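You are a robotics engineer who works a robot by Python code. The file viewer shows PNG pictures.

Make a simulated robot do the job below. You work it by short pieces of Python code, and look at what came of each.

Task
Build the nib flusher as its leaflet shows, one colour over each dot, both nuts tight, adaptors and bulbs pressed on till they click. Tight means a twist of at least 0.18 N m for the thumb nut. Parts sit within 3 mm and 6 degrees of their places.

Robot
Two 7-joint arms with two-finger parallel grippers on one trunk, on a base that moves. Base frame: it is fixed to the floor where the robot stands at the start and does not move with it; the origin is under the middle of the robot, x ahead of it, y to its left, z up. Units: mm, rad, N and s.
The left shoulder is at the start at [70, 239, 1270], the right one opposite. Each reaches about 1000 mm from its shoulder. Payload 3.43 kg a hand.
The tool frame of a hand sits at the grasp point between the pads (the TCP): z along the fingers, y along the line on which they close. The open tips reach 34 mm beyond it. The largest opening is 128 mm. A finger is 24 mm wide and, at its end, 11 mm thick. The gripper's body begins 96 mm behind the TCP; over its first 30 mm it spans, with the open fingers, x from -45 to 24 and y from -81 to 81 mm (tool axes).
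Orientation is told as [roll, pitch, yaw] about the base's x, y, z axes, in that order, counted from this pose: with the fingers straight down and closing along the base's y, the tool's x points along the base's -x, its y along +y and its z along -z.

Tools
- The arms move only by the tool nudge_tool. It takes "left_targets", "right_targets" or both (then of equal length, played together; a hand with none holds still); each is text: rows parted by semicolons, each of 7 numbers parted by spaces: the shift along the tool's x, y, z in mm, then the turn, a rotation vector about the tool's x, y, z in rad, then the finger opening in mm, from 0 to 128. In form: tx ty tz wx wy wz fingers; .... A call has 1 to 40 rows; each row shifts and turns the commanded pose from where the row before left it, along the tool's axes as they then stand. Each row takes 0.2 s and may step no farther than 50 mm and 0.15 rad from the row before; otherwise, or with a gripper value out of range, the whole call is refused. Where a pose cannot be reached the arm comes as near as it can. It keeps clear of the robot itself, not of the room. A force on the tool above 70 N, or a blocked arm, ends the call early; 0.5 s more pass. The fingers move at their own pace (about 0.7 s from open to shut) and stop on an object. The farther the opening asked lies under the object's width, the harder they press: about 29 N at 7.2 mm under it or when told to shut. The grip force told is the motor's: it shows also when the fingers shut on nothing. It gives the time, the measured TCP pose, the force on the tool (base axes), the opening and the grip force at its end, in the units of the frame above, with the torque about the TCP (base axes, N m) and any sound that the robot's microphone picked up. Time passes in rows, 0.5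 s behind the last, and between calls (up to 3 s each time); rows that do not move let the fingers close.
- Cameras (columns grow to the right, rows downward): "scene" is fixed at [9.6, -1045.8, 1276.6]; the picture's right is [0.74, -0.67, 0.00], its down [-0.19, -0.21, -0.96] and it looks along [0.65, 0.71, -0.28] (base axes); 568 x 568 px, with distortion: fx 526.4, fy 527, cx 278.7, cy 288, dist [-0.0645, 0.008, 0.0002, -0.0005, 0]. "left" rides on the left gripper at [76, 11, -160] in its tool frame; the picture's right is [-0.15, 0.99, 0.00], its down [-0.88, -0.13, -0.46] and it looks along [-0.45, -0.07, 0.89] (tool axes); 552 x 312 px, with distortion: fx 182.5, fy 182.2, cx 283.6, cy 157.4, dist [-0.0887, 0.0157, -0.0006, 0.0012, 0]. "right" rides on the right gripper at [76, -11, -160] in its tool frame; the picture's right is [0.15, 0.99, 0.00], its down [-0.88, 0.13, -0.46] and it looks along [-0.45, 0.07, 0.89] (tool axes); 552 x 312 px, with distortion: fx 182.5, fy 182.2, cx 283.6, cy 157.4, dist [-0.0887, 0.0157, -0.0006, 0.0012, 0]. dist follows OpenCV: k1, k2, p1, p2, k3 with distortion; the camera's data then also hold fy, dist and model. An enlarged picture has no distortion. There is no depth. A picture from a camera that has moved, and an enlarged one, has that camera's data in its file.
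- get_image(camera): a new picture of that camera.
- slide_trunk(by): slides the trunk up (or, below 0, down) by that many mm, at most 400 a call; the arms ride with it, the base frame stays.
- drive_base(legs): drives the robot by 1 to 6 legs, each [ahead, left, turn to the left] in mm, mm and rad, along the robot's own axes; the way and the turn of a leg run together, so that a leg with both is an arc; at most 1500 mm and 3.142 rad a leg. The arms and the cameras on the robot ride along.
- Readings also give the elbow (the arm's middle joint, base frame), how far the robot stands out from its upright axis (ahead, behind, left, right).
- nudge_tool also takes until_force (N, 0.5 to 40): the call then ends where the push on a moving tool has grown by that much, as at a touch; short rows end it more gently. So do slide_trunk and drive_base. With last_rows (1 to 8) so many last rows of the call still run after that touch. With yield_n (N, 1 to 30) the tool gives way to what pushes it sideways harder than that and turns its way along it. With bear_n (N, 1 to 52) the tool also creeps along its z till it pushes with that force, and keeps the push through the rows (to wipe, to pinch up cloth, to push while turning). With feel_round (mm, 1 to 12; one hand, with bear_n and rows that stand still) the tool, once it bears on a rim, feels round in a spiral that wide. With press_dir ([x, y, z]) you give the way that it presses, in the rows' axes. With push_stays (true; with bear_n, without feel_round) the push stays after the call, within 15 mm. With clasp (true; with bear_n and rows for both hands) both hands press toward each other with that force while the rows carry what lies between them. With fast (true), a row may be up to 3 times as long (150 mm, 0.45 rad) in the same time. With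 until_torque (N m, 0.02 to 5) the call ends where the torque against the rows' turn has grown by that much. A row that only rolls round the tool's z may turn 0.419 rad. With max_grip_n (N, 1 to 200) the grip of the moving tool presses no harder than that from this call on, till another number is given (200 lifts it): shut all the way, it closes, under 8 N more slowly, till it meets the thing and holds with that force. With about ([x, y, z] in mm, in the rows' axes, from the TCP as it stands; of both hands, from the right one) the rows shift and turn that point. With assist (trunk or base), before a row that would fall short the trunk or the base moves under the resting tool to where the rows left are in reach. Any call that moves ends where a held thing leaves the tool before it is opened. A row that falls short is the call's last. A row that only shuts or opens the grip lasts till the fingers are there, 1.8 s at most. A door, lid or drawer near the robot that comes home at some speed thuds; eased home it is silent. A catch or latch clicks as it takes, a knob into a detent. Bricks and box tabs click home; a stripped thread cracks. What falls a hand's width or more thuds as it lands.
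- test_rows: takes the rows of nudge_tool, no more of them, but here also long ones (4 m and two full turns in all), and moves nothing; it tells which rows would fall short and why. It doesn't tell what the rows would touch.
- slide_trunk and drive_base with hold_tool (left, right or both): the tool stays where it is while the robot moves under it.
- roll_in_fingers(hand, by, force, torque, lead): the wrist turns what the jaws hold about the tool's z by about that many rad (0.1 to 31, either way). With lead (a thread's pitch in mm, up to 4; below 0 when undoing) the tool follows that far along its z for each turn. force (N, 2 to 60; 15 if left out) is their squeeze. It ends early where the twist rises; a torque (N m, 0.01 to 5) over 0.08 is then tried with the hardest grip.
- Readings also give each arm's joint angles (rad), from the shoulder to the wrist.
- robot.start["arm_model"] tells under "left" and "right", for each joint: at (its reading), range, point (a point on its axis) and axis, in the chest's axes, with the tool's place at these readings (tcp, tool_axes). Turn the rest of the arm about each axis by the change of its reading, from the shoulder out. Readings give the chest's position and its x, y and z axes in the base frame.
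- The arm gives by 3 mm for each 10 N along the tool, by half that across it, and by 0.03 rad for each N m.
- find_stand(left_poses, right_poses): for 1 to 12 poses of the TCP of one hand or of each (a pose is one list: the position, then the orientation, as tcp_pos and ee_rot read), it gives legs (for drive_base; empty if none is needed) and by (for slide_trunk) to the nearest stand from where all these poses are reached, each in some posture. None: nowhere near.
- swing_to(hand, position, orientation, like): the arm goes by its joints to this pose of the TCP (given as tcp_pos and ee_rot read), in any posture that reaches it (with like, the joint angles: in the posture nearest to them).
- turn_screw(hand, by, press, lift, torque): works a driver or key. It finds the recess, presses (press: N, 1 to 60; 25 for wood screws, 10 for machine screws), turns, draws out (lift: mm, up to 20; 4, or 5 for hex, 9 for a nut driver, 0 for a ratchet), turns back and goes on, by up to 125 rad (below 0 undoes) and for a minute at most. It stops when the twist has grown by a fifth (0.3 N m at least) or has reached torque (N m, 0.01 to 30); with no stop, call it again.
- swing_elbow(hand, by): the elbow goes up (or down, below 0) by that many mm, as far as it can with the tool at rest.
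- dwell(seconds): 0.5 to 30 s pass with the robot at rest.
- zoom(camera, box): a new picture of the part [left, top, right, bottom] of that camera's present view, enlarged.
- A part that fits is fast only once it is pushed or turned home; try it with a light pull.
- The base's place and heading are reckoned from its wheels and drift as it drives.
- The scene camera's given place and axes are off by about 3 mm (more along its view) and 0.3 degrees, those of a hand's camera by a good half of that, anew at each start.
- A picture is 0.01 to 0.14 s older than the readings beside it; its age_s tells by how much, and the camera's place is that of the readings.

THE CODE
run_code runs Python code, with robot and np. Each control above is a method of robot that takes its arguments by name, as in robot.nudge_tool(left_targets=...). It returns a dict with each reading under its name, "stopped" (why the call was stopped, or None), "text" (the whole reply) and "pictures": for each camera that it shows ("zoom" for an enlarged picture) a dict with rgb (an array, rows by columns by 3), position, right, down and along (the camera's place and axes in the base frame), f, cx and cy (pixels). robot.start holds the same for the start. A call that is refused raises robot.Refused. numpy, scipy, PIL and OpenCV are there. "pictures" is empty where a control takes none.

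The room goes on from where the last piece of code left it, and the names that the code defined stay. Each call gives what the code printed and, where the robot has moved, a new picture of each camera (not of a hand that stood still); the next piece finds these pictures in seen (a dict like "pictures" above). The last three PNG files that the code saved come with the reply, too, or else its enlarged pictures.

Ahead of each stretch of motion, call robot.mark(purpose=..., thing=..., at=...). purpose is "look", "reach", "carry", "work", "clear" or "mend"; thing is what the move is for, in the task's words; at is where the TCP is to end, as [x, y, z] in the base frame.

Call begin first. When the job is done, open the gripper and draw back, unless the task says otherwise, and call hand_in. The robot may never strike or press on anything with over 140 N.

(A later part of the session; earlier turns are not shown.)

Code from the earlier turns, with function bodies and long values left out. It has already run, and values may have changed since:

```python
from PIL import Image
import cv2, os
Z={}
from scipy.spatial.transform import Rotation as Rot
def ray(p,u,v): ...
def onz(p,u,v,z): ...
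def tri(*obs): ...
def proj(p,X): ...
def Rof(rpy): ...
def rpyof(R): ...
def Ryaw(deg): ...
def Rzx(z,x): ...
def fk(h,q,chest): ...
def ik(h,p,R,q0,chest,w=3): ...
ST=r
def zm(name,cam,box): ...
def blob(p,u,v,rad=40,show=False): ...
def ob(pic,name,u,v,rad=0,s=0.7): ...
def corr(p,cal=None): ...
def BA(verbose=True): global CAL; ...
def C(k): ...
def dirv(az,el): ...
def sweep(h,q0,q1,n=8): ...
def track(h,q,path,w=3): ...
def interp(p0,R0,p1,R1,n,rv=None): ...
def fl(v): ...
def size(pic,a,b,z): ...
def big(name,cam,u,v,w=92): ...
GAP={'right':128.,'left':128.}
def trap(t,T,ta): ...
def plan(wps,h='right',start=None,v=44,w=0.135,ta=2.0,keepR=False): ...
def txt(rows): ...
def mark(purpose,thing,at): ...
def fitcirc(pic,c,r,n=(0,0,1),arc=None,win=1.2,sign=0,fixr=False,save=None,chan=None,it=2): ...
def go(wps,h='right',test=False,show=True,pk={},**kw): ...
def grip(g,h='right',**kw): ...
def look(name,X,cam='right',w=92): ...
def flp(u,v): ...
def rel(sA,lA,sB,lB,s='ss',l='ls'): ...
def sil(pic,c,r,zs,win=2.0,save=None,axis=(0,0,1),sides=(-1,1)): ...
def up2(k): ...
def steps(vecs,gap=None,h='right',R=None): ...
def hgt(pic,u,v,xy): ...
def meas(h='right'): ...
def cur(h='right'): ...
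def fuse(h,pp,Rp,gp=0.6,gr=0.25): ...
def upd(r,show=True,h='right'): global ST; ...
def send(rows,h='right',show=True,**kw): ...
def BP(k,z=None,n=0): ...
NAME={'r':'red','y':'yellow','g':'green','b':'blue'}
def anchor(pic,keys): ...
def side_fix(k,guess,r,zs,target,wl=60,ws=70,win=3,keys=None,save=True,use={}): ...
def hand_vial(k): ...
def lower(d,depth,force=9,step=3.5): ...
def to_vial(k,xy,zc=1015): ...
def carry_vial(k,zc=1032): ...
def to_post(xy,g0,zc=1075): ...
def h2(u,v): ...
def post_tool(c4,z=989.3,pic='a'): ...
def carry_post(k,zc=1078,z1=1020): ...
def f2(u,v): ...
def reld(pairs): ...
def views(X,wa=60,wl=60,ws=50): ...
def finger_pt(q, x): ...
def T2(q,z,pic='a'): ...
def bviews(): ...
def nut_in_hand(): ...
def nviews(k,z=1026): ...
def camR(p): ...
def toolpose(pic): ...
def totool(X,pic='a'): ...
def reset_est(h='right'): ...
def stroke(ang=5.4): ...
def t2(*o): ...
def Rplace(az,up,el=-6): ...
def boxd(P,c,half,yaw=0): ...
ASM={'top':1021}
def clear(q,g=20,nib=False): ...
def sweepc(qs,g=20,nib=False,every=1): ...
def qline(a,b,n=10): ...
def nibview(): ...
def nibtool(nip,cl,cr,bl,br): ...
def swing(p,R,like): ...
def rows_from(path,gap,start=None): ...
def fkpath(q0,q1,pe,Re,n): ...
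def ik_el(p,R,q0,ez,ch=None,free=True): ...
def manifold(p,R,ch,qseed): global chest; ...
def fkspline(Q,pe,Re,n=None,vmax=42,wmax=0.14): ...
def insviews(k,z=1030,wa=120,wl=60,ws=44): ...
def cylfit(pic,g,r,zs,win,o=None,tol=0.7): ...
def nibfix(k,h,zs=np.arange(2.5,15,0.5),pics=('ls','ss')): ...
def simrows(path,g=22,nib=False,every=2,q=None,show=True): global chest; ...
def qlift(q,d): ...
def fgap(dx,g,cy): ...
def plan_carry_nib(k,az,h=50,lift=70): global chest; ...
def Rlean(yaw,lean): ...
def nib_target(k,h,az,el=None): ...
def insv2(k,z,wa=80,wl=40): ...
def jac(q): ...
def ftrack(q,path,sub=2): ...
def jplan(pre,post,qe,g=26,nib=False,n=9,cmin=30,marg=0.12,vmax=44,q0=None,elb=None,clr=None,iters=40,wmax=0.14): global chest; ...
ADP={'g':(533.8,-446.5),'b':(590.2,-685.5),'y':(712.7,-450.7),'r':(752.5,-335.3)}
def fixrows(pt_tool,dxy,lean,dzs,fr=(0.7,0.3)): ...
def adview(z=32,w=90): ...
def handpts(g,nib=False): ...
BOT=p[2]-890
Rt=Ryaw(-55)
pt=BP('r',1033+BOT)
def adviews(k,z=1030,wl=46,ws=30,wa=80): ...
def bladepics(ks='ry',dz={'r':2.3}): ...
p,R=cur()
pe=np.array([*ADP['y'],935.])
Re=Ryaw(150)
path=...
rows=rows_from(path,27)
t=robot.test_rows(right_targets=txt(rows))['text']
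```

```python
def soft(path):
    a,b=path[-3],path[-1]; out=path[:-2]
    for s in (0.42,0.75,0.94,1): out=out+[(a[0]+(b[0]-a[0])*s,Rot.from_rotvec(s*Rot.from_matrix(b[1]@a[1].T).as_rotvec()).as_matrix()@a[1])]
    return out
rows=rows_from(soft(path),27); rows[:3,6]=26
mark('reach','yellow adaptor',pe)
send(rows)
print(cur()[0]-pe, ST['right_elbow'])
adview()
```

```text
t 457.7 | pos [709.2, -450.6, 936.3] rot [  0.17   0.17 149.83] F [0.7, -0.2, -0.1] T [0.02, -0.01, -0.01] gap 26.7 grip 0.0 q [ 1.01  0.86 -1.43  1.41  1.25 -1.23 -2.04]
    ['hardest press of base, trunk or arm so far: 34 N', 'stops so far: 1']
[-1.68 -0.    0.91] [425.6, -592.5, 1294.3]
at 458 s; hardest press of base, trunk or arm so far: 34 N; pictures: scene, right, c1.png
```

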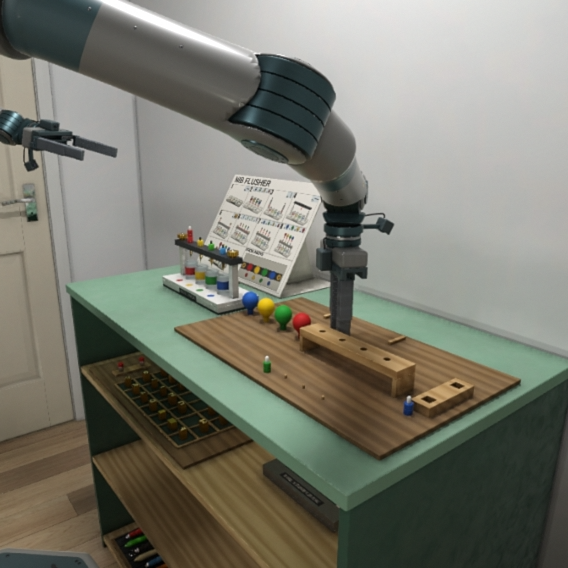

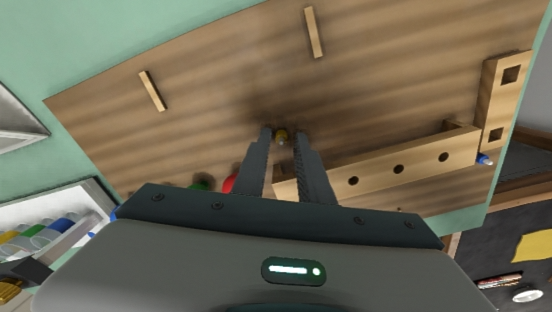

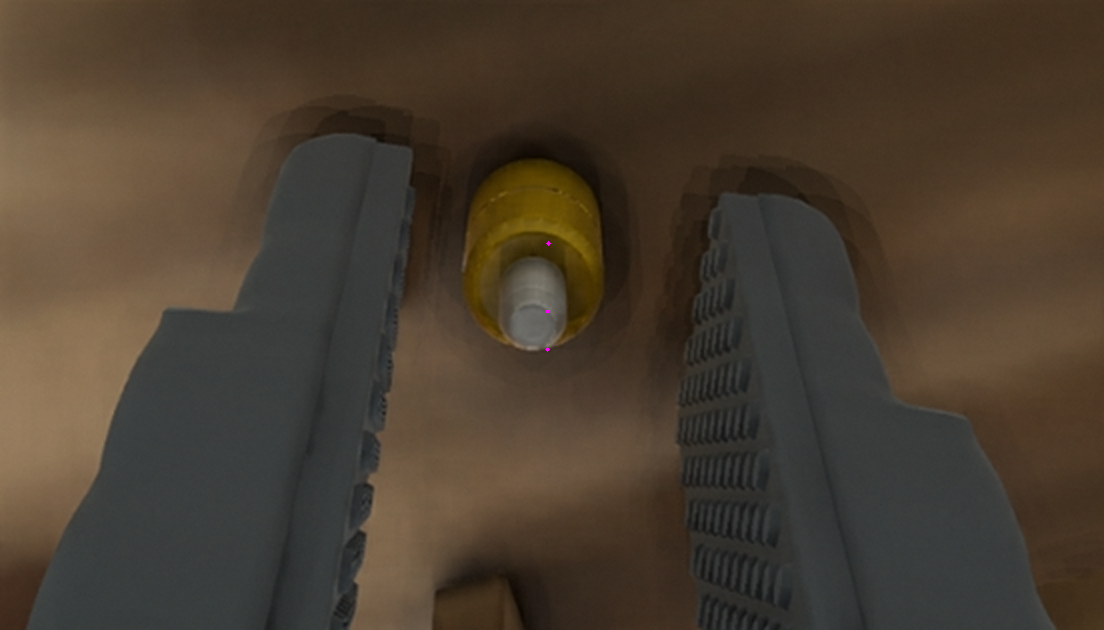

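```python
def adgrip(k,px,z=929.5):
    t=T2(px,916.3); print(t); dz=cur()[0][2]-z
    mark('reach',NAME[k]+' adaptor',cur()[0]+cur()[1]@[t[0],t[1],dz]); g=GAP['right']
    send([[t[0]*.7,t[1]*.7,dz*.5,0,0,0,g],[t[0]*.3,t[1]*.3,dz*.5,0,0,0,21],[0,0,0,0,0,0,21],[0,0,0,0,0,0,0]])
    adview()
print(NAME)
adgrip('y',(533,325))
def adcarry(k,yaw,qe):
    global BOT,pt,Rt,rows,path
    p,R=cur(); BOT=p[2]-890; Rt=Ryaw(yaw); pt=BP(k,1032+BOT)+[0.5,-0.3,0]
    path=jplan([(p+[0,0,20],R),(p+[0,0,42],R)],[(pt+[0,-4,30],Rt),(pt+[0,0,14],Rt),(pt,Rt)],qe,g=13,nib=True,cmin=30)
    rows=rows_from(soft(path),0); print(len(rows),robot.test_rows(right_targets=txt(rows))['text'])
ASM['top']=1030
adcarry('y',125,[1.25,0.1,-1.45,1.35,1.25,-1.55,-0.95])
```

```text
{'r': 'red', 'y': 'yellow', 'g': 'green', 'b': 'blue'}
[ 2.11 -1.58 19.85]
t 459.4 | pos [712.8, -451.1, 928.8] rot [  0.17  -0.06 149.66] F [0.7, 1.2, 0.5] T [-0.02, -0.02, 0.02] gap 11.7 grip 28.7 q [ 1.01  0.85 -1.43  1.38  1.25 -1.22 -2.05]
    ['hardest press of base, trunk or arm so far: 34 N', 'stops so far: 1']
cost 0.46 rows 16 margin 0.37
[ 713. -450.  938.] zax [-0. -0. -1.] q [ 1.02  0.86 -1.43  1.4   1.25 -1.24 -2.05] elb 1299 clear 4 -6
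[ 712. -451.  967.] zax [ 0. -0. -1.] q [ 1.05  0.89 -1.42  1.45  1.27 -1.28 -2.03] elb 1312 clear 4 15
[ 720. -423.  990.] zax [-0.01 -0.   -1.  ] q [ 1.09  0.85 -1.41  1.48  1.28 -1.35 -1.94] elb 1317 clear 2 28
[ 729. -385. 1005.] zax [-0.03  0.01 -1.  ] q [ 1.12  0.79 -1.4   1.48  1.29 -1.4  -1.84] elb 1318 clear 2 35
[ 737. -348. 1020.] zax [-0.03  0.02 -1.  ] q [ 1.14  0.74 -1.39  1.48  1.3  -1.44 -1.75] elb 1319 clear 2 50
[ 743. -310. 1034.] zax [-0.04  0.03 -1.  ] q [ 1.16  0.68 -1.39  1.48  1.31 -1.47 -1.67] elb 1320 clear 2 64
[ 748. -271. 1048.] zax [-0.04  0.03 -1.  ] q [ 1.18  0.61 -1.38  1.48  1.31 -1.5  -1.59] elb 1321 clear 2 78
[ 752. -232. 1061.] zax [-0.03  0.04 -1.  ] q [ 1.2   0.55 -1.38  1.48  1.31 -1.52 -1.5 ] elb 1324 clear 1 61
[ 754. -193. 1073.] zax [-0.02  0.04 -1.  ] q [ 1.22  0.48 -1.38  1.47  1.3  -1.55 -1.42] elb 1327 clear 1 41
[ 754. -154. 1085.] zax [-0.02  0.03 -1.  ] q [ 1.24  0.41 -1.38  1.46  1.3  -1.57 -1.34] elb 1329 clear 1 28
[ 750. -114. 1094.] zax [-0.01  0.03 -1.  ] q [ 1.25  0.34 -1.38  1.44  1.29 -1.59 -1.26] elb 1331 clear 1 35
[ 743.  -74. 1099.] zax [-0.01  0.03 -1.  ] q [ 1.26  0.26 -1.38  1.42  1.28 -1.6  -1.17] elb 1332 clear 1 36
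[ 734.  -34. 1102.] zax [-0.01  0.02 -1.  ] q [ 1.27  0.18 -1.39  1.4   1.27 -1.62 -1.08] elb 1332 clear 1 36
[ 723.    5. 1106.] zax [-0.  0. -1.] q [ 1.27  0.1  -1.4   1.36  1.25 -1.64 -0.96] elb 1334 clear 1 40
[ 722.   14. 1081.] zax [-0.  0. -1.] q [ 1.24  0.08 -1.42  1.32  1.22 -1.61 -0.96] elb 1321 clear 1 15
[ 722.   14. 1071.] zax [ 0.  0. -1.] q [ 1.23  0.08 -1.43  1.32  1.21 -1.59 -0.97] elb 1316 clear 1 5
18 every row is in reach
at 459 s; hardest press of base, trunk or arm so far: 34 N; pictures: scene, right, c1.png
```

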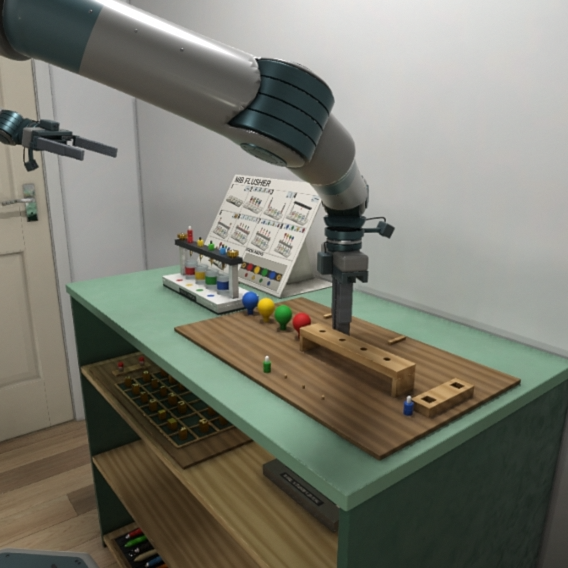

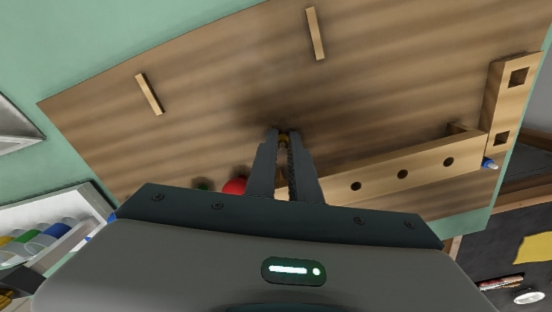

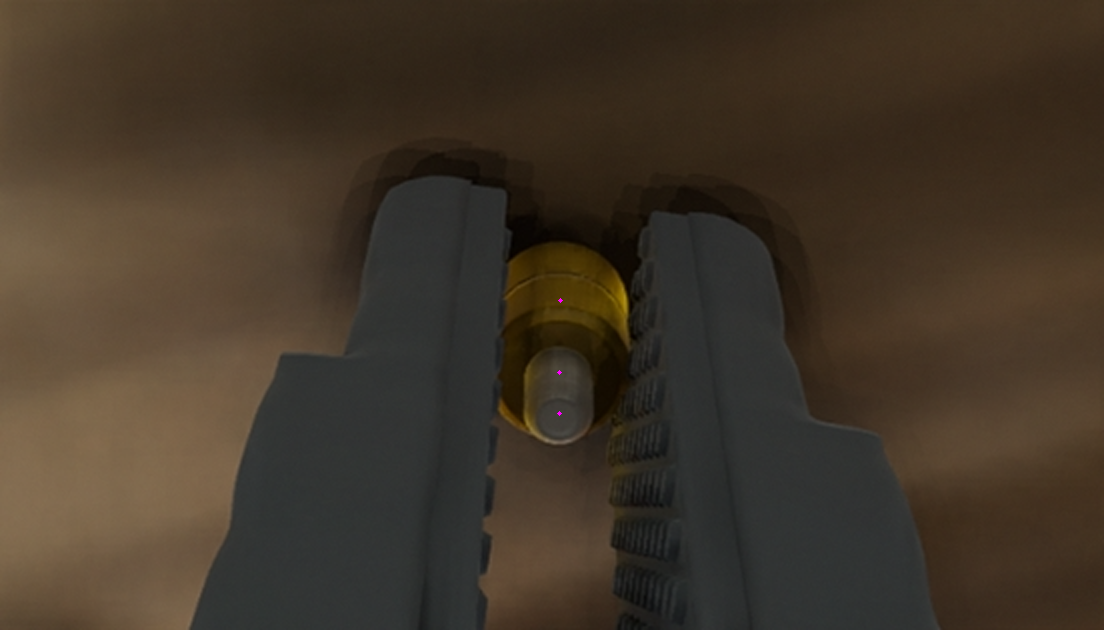

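```python
mark('carry','yellow adaptor',BP('y',1017+BOT))
send(rows)
print(cur()[0]-pt)
adviews('y',1027,wl=50)
```

```text
t 463.6 | pos [723.3, 15.3, 1071.4] rot [ -0.11   0.29 125.02] F [-0.2, -0.2, 0.2] T [0.02, 0.03, 0.0] gap 11.7 grip 29.1 q [ 1.23  0.08 -1.42  1.33  1.2  -1.6  -0.96]
    ['hardest press of base, trunk or arm so far: 34 N', 'stops so far: 1']
[0.63 1.16 0.18]
at 464 s; hardest press of base, trunk or arm so far: 34 N; pictures: scene, right, c1.png, c2.png, c3.png
```

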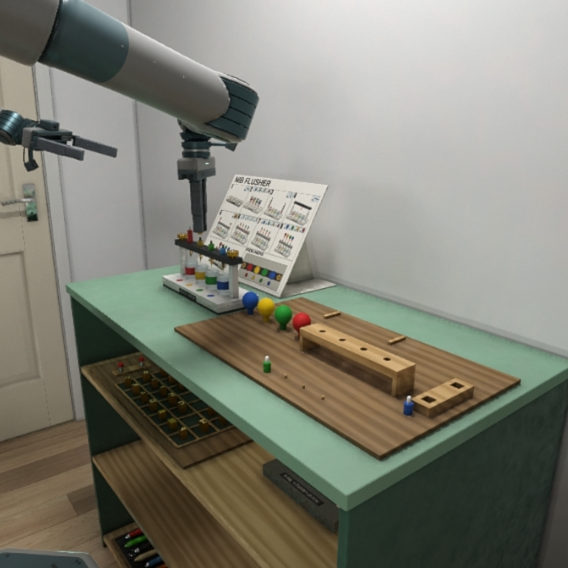

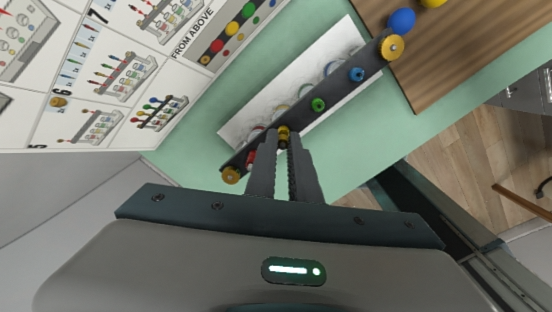

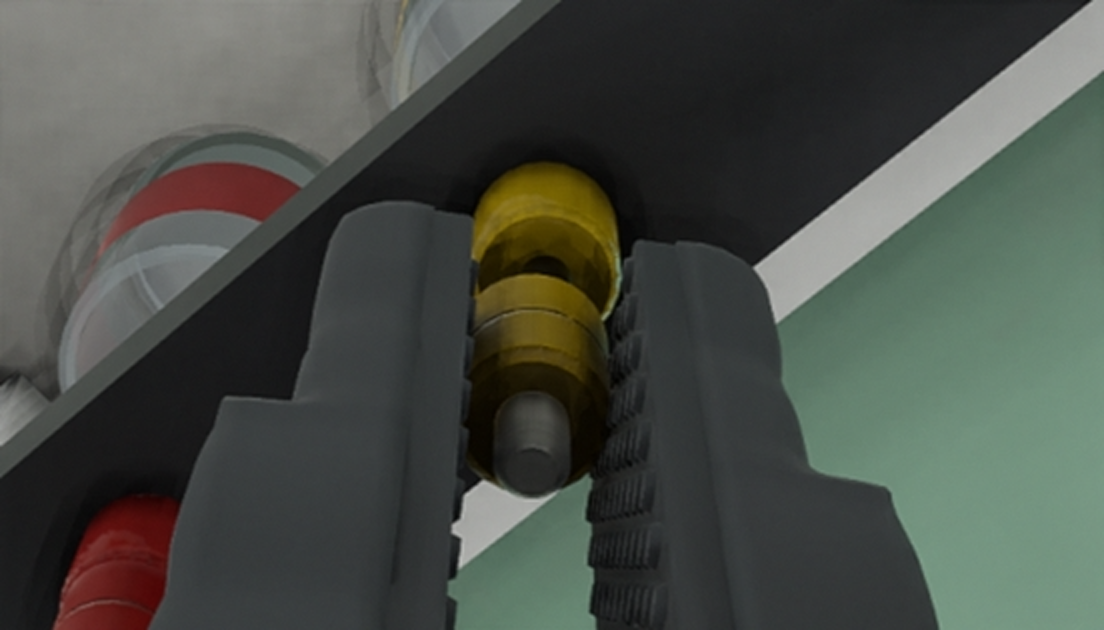

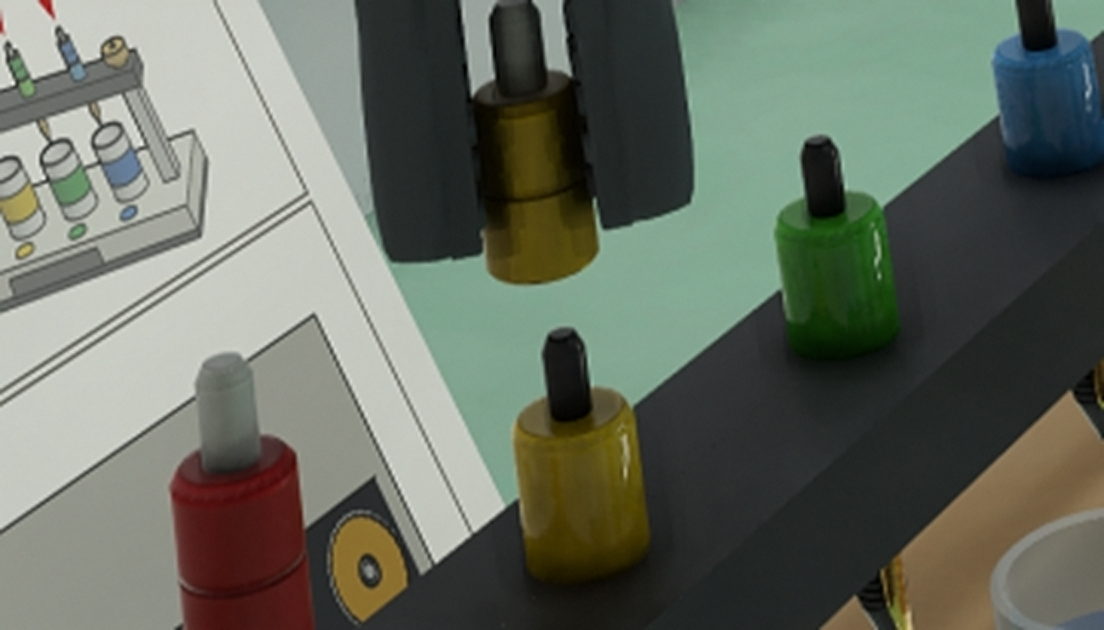

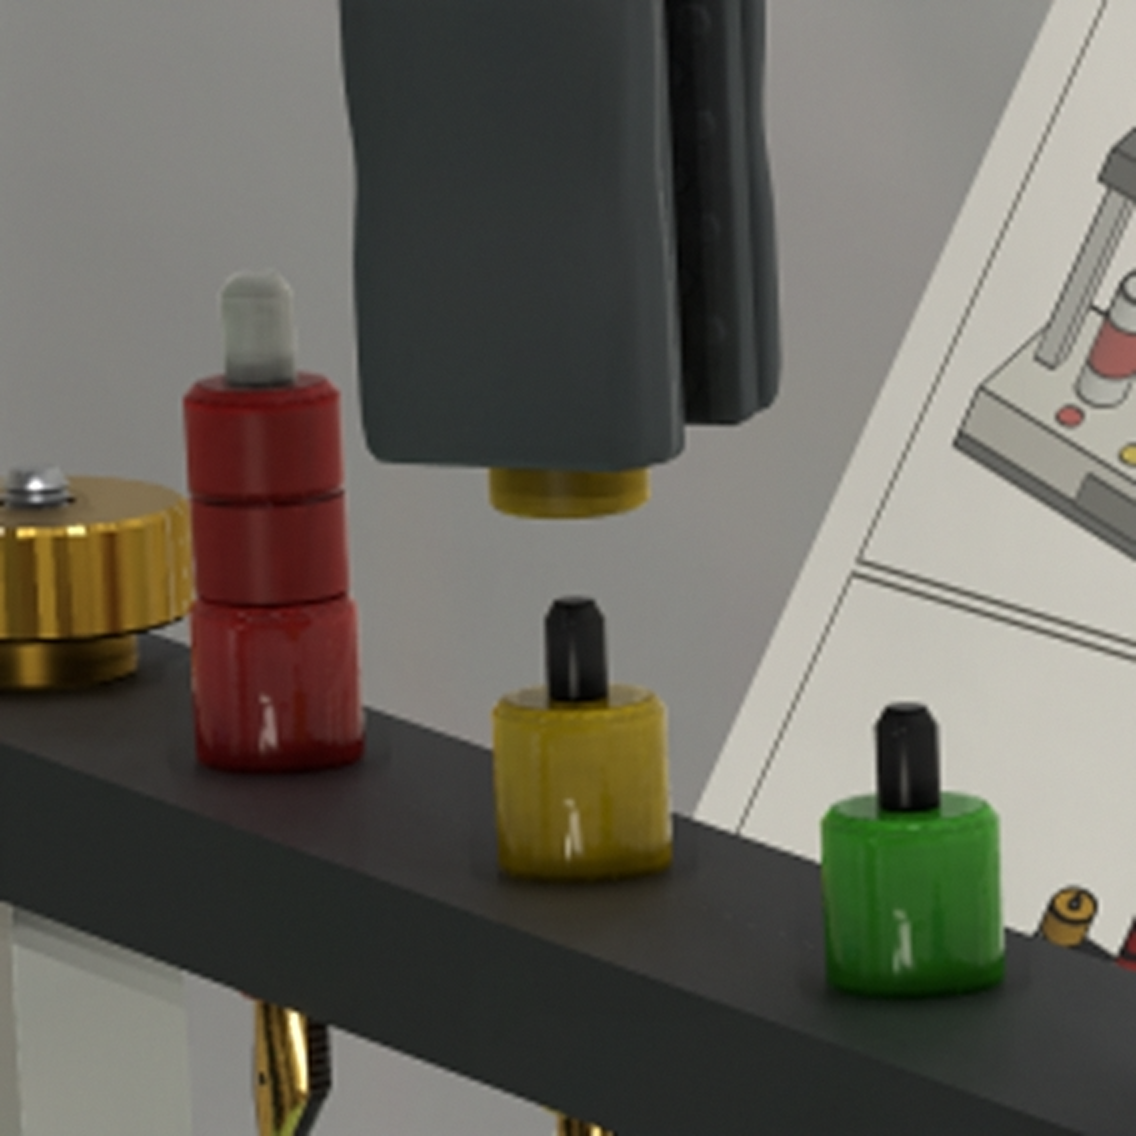

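```python
m=reld([('ls',(563,334),(543.5,258)),('ss',(575,601),(569.5,502))])
h=-m[2]-1.0
send(steps([[m[0]*.7,m[1]*.7,-h*.35],[m[0]*.3,m[1]*.3,-h*.4],[0,0,-h*.25]]),until_force=3)
adviews('y',1025,wl=44)
```

```text
target [ 721.81   12.97 1024.01] [0.3, 0.3] held [ 722.45   13.95 1032.02] [0.1, 0.1] move [-0.65 -0.98 -8.01]
t 464.6 | pos [722.3, 14.2, 1064.9] rot [ -0.11   0.29 125.02] F [-0.9, 0.8, -0.8] T [0.04, -0.01, 0.01] gap 11.7 grip 28.8 q [ 1.23  0.09 -1.44  1.33  1.21 -1.58 -0.96]
    ['hardest press of base, trunk or arm so far: 34 N', 'stops so far: 1']
at 465 s; hardest press of base, trunk or arm so far: 34 N; pictures: scene, right, c1.png, c2.png, c3.png
```

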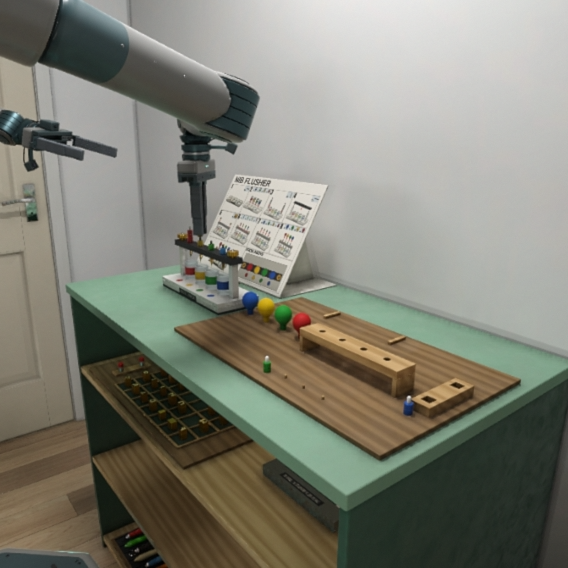

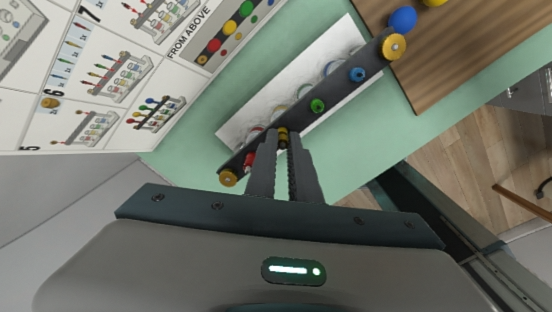

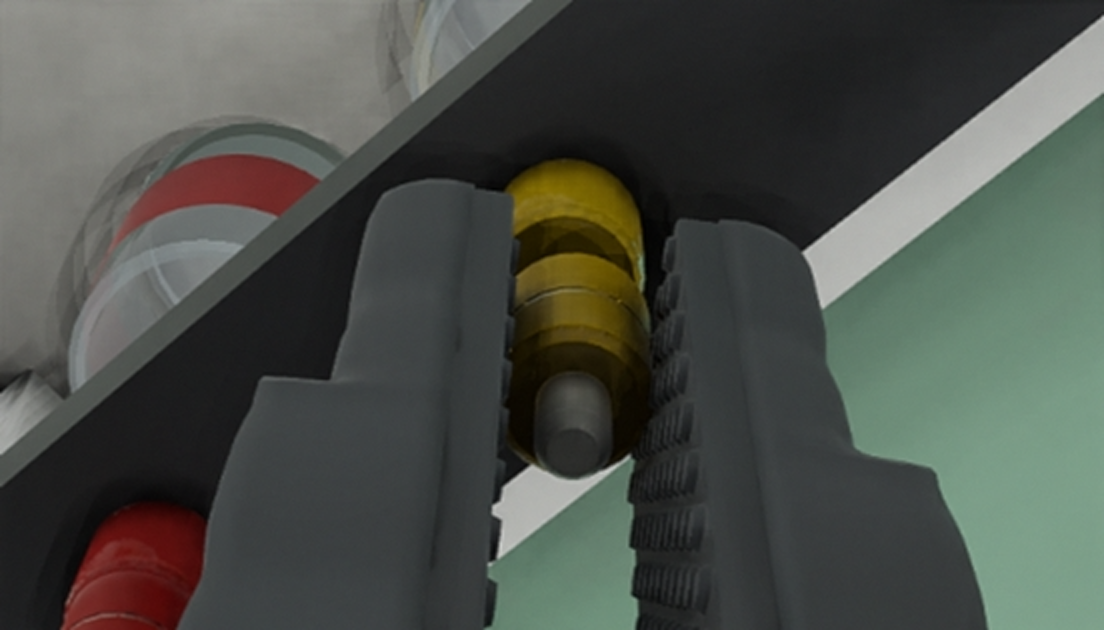

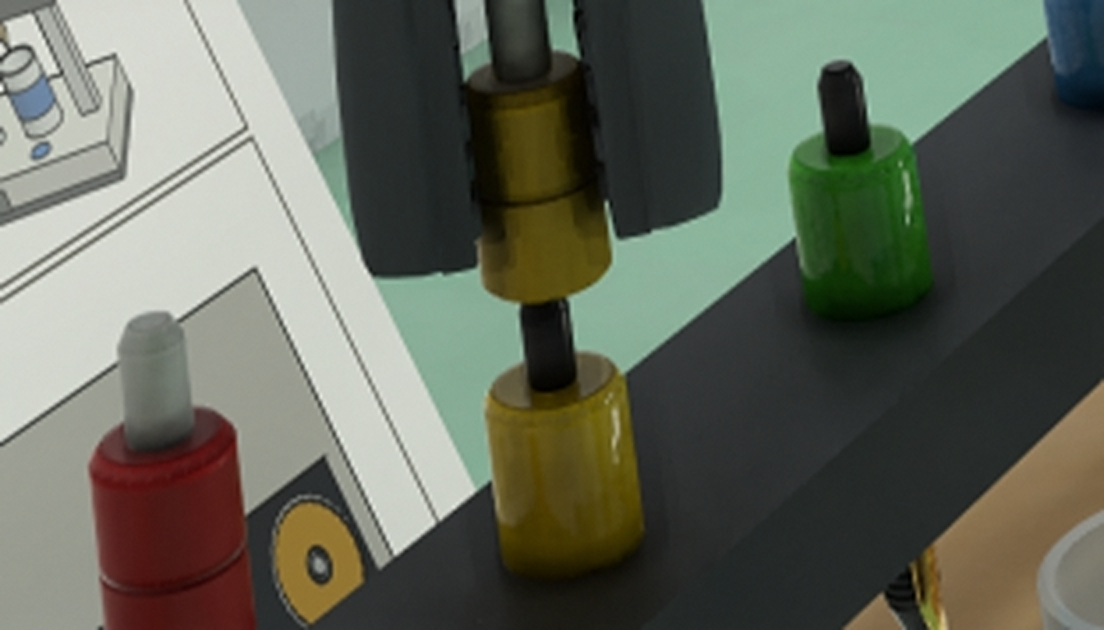

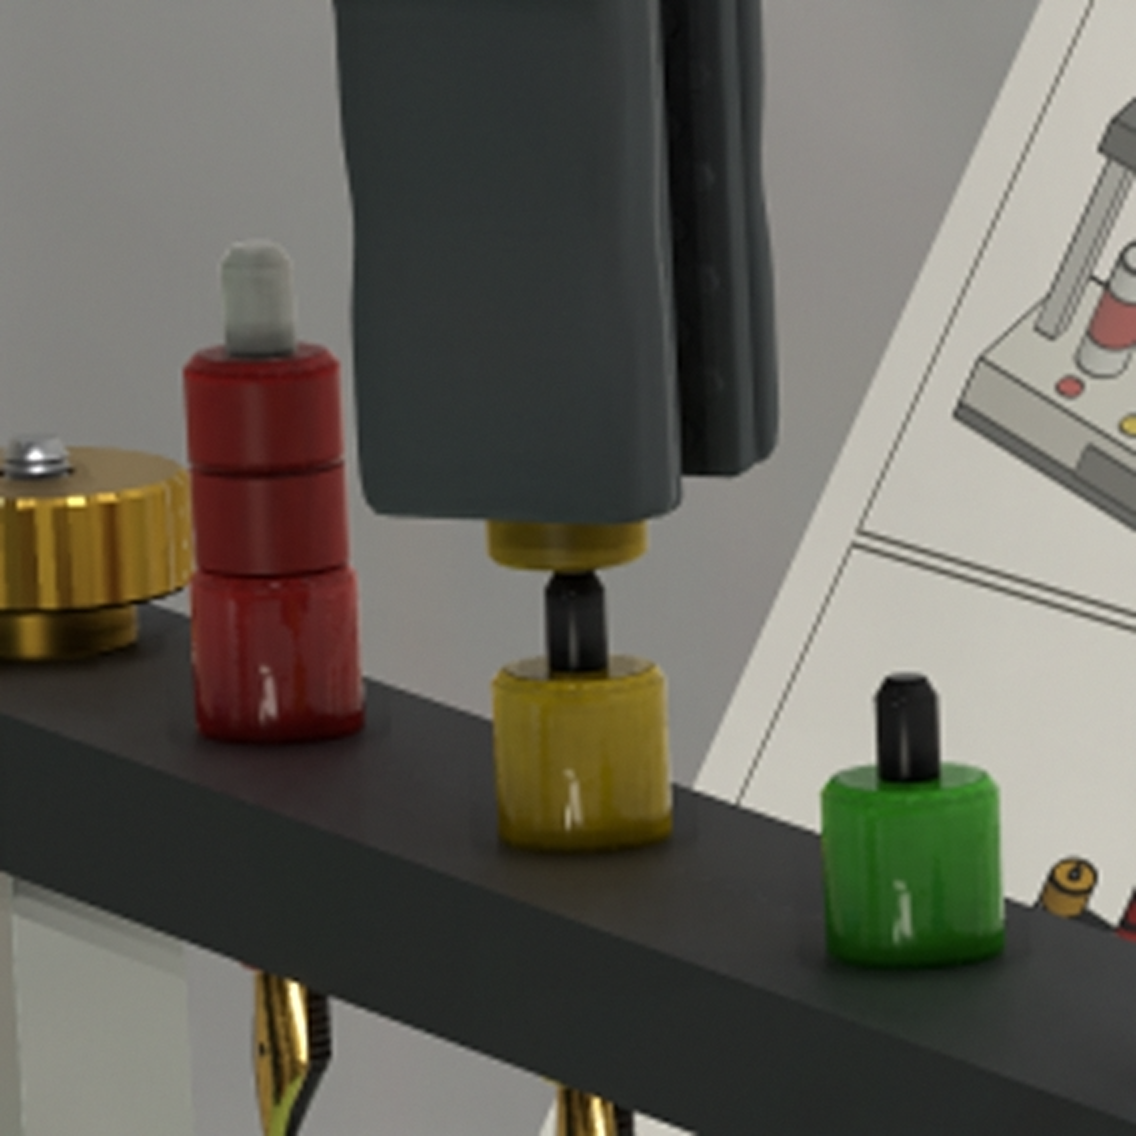

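```python
m=reld([('ls',(544,290),(547,272)),('ss',(575,572),(567.5,555))])
mark('work','yellow adaptor',cur()[0]-[0,0,9.3])
r=send(steps([[m[0],m[1],-1]]+[[0,0,-2.5]]*3+[[0,0,-2]]*4),until_force=20)
adviews('y',1020,wl=46)
```

```text
target [ 721.98   12.47 1024.93] [0.7, 0.7] held [ 721.36   12.44 1026.48] [0.1, 0.1] move [ 0.62  0.02 -1.55]
t 466.4 | pos [721.3, 14.9, 1056.4] rot [ -0.4    0.23 125.08] F [0.6, -1.3, 14.3] T [-0.09, 0.05, -0.01] gap 11.7 grip 28.7 q [ 1.22  0.08 -1.45  1.31  1.2  -1.56 -0.97]
    ['heard: snap', 'hardest press of base, trunk or arm so far: 34 N', 'stops so far: 1']
at 466 s; hardest press of base, trunk or arm so far: 34 N; pictures: scene, right, c1.png, c2.png, c3.png
```

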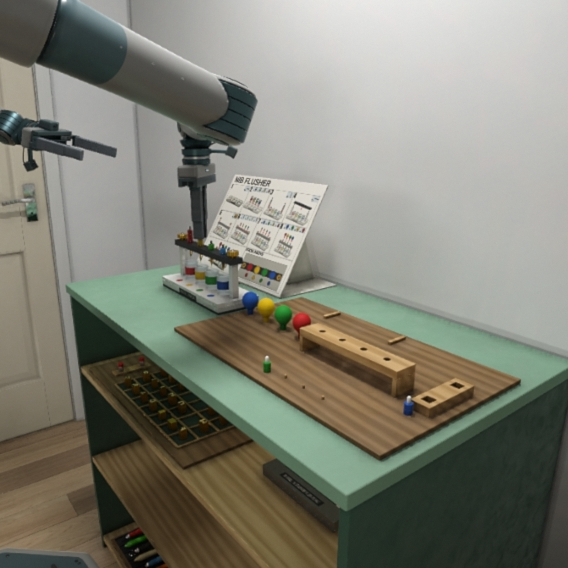

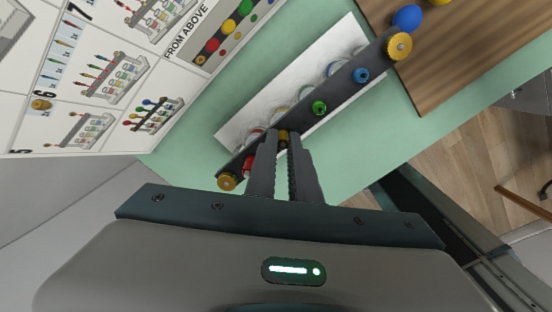

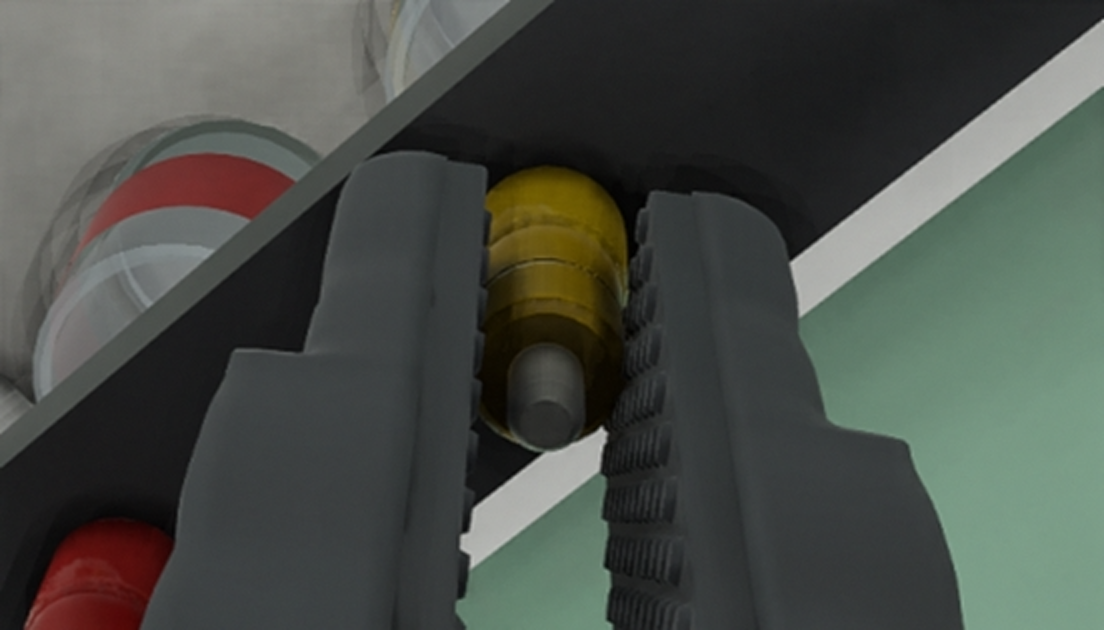

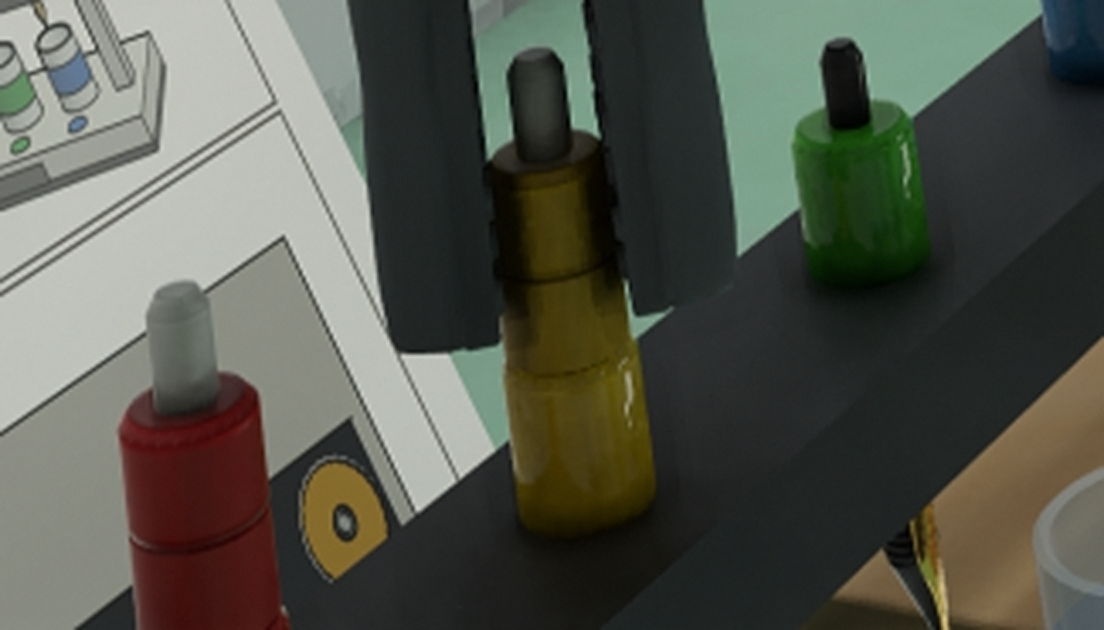

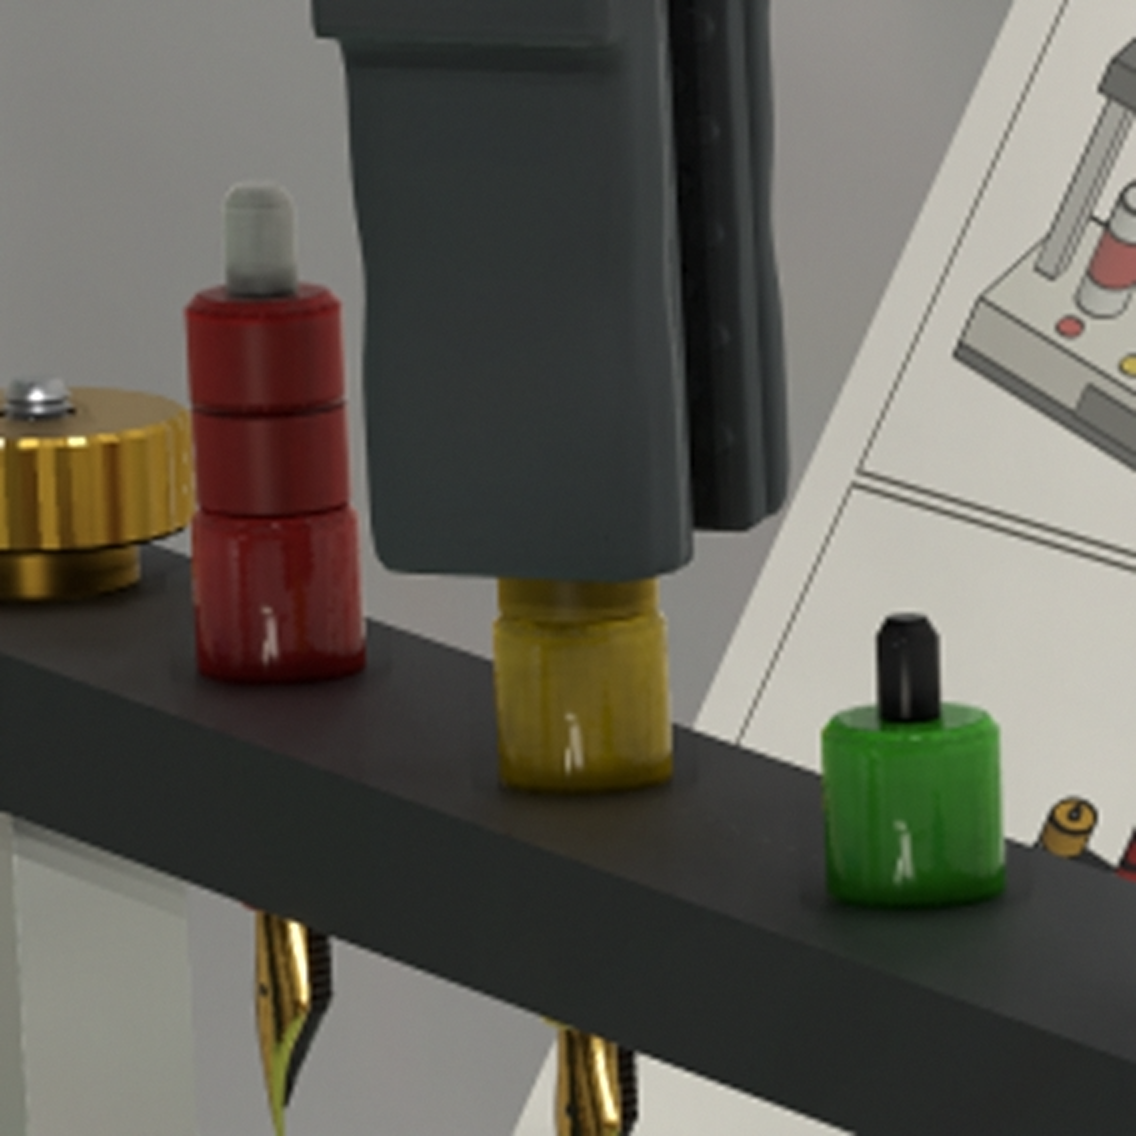

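```python
def pull(k,up,tw):
    a=np.radians(-tw); rows=[[0,0,-up*.5,0,0,0,0]]; n=max(1,int(np.ceil(abs(a)/0.3)))
    if abs(a)<0.15: rows+=[[0,0,-up*.5,0,0,a,0]]
    else: rows+=[[0,0,-up*.5,0,0,0.1*np.sign(a),0]]+[[0,0,0,0,0,(a-0.1*np.sign(a))/n,0]]*n
    r=send(rows); reset_est(); GAP['right']=0
    bladepics(k,{k:1.5}); look('ss',BP(k,1015),'scene',30); Image.fromarray(up2('ss')[200:900]).save('c2.png')
pull('y',9.3,-5)
```

```text
t 467.4 | pos [720.6, 14.0, 1057.8] rot [ -0.23   0.34 119.92] F [0.6, 0.4, 0.0] T [-0.03, -0.05, -0.02] gap 11.7 grip 29.3 q [ 1.21  0.08 -1.44  1.32  1.19 -1.58 -0.88]
    ['hardest press of base, trunk or arm so far: 34 N', 'stops so far: 1']
bsy view az 236.2 el 13.2
bly view az 124.1 el 26.1
at 467 s; hardest press of base, trunk or arm so far: 34 N; pictures: scene, right, c1.png, c2.png
```

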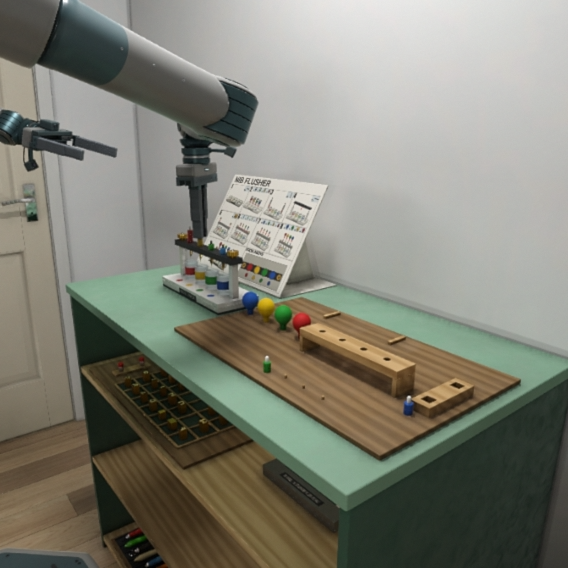

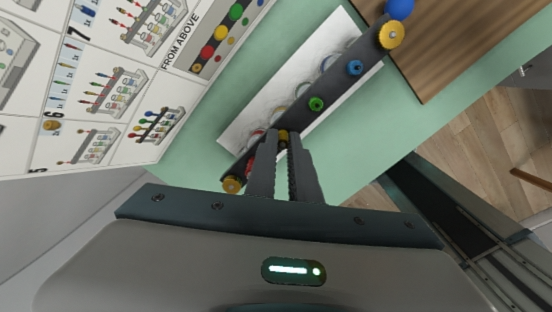

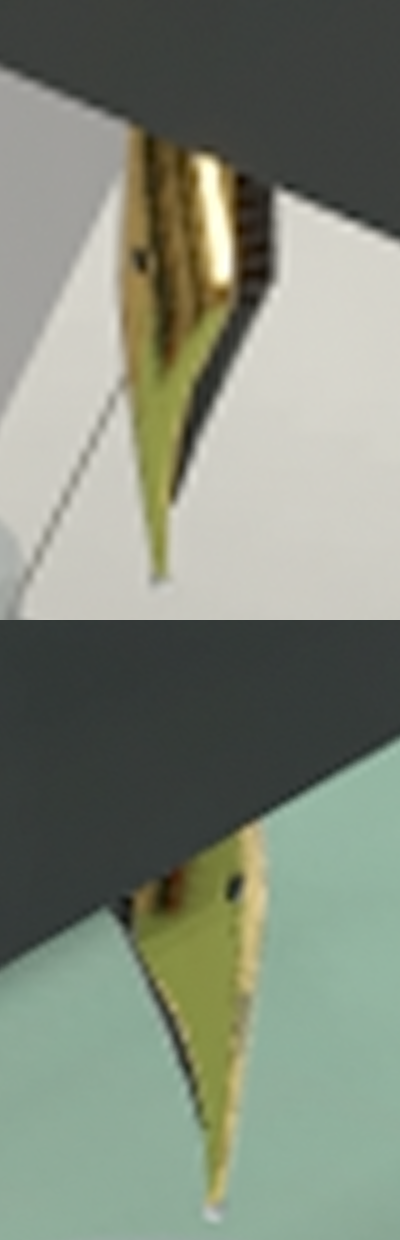

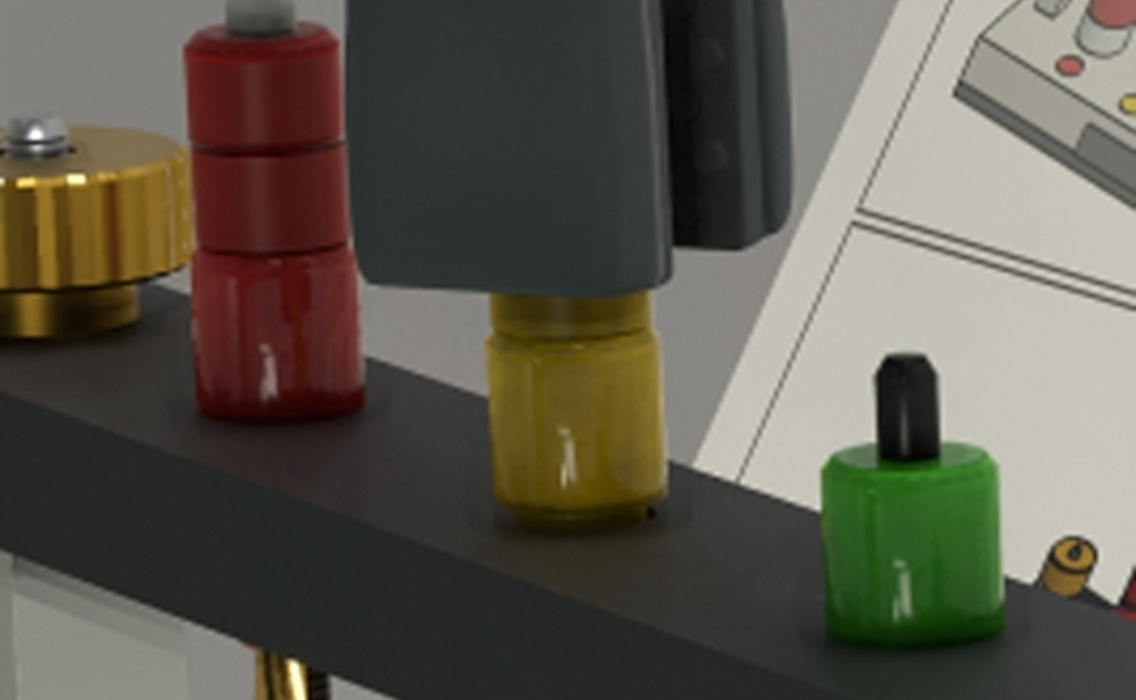

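```python
def letgo(k,down=1.7,what='adaptor',g=26):
    mark('clear',NAME[k]+' '+what,cur()[0])
    send([[0,0,down,0,0,0,GAP['right']],[0,0,0,0,0,0,g]])
letgo('y')
look('ss',BP('y',1022),'scene',40); Image.fromarray(up2('ss')[200:900]).save('c2.png')
look('sp',[540,-443,897],'scene',40); Image.fromarray(up2('sp')[200:900]).save('c1.png')
ASM['top']=1044
def adreach(k,yaw,qe,g=27,z=935.,off=(0,0)):
    global pe,Re,rows,path
    p,R=cur(); Re=Ryaw(yaw); pe=np.array([ADP[k][0]+off[0],ADP[k][1]+off[1],z])
    path=jplan([(p+[0,0,15],R),(p+[0,-2,32],R)],[(pe+[0,0,50],Re),(pe+[0,0,25],Re),(pe,Re)],qe,g=g,cmin=30)
    rows=rows_from(soft(path),g); rows[:3,6]=26
    print(len(rows),robot.test_rows(right_targets=txt(rows))['text'])
adreach('g',36,[0.9,1.1,-1.4,1.9,1.3,-1.2,0.2])
```

```text
t 468.1 | pos [721.1, 13.9, 1055.8] rot [  0.06  -0.11 120.03] F [-0.6, -0.4, -0.3] T [0.0, -0.02, -0.01] gap 25.7 grip 0.0 q [ 1.21  0.08 -1.44  1.32  1.2  -1.57 -0.89]
    ['hardest press of base, trunk or arm so far: 34 N', 'stops so far: 1']
cost 0.6 rows 17 margin 0.34
[ 721.   14. 1066.] zax [ 0. -0. -1.] q [ 1.22  0.08 -1.43  1.33  1.21 -1.59 -0.88] elb 1310 clear 1 -8
[ 720.   10. 1094.] zax [ 0. -0. -1.] q [ 1.25  0.1  -1.41  1.37  1.24 -1.63 -0.86] elb 1324 clear 1 20
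[ 701.  -23. 1101.] zax [-0.02  0.04 -1.  ] q [ 1.23  0.2  -1.37  1.51  1.26 -1.64 -0.76] elb 1317 clear 1 25
[ 682.  -60. 1107.] zax [-0.04  0.06 -1.  ] q [ 1.21  0.3  -1.34  1.64  1.29 -1.66 -0.67] elb 1312 clear 1 31
[ 663.  -98. 1108.] zax [-0.05  0.07 -1.  ] q [ 1.19  0.4  -1.32  1.75  1.31 -1.67 -0.58] elb 1307 clear 1 32
[ 647. -137. 1101.] zax [-0.06  0.07 -1.  ] q [ 1.15  0.5  -1.3   1.83  1.32 -1.66 -0.49] elb 1301 clear 1 30
[ 633. -176. 1090.] zax [-0.07  0.08 -0.99] q [ 1.11  0.59 -1.29  1.89  1.31 -1.65 -0.41] elb 1296 clear 1 37
[ 620. -215. 1077.] zax [-0.07  0.08 -0.99] q [ 1.07  0.68 -1.28  1.94  1.3  -1.63 -0.33] elb 1292 clear 1 64
[ 607. -253. 1064.] zax [-0.07  0.07 -0.99] q [ 1.03  0.77 -1.27  1.99  1.28 -1.6  -0.25] elb 1291 clear 2 98
[ 593. -291. 1050.] zax [-0.06  0.06 -1.  ] q [ 0.98  0.86 -1.26  2.02  1.26 -1.57 -0.16] elb 1292 clear 2 90
[ 580. -327. 1037.] zax [-0.06  0.05 -1.  ] q [ 0.93  0.94 -1.25  2.04  1.24 -1.53 -0.08] elb 1296 clear 2 86
[ 567. -363. 1024.] zax [-0.05  0.04 -1.  ] q [ 0.88  1.02 -1.24  2.05  1.21 -1.48 -0.  ] elb 1302 clear 2 85
[ 554. -397. 1009.] zax [-0.03  0.02 -1.  ] q [ 0.83  1.09 -1.24  2.06  1.17 -1.43  0.08] elb 1309 clear 4 68
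[ 542. -428. 1000.] zax [-0.01  0.01 -1.  ] q [ 0.78  1.16 -1.23  2.07  1.14 -1.37  0.17] elb 1319 clear 4 54
[ 534. -448.  974.] zax [ 0. -0. -1.] q [ 0.72  1.18 -1.24  2.03  1.09 -1.3   0.23] elb 1317 clear 4 31
[ 534. -447.  945.] zax [-0.  0. -1.] q [ 0.69  1.15 -1.26  1.98  1.05 -1.25  0.22] elb 1303 clear 4 15
[ 534. -447.  935.] zax [-0.  0. -1.] q [ 0.68  1.14 -1.26  1.96  1.04 -1.24  0.22] elb 1299 clear 0 12
19 every row is in reach
at 468 s; hardest press of base, trunk or arm so far: 34 N; pictures: scene, right, c2.png, c1.png
```

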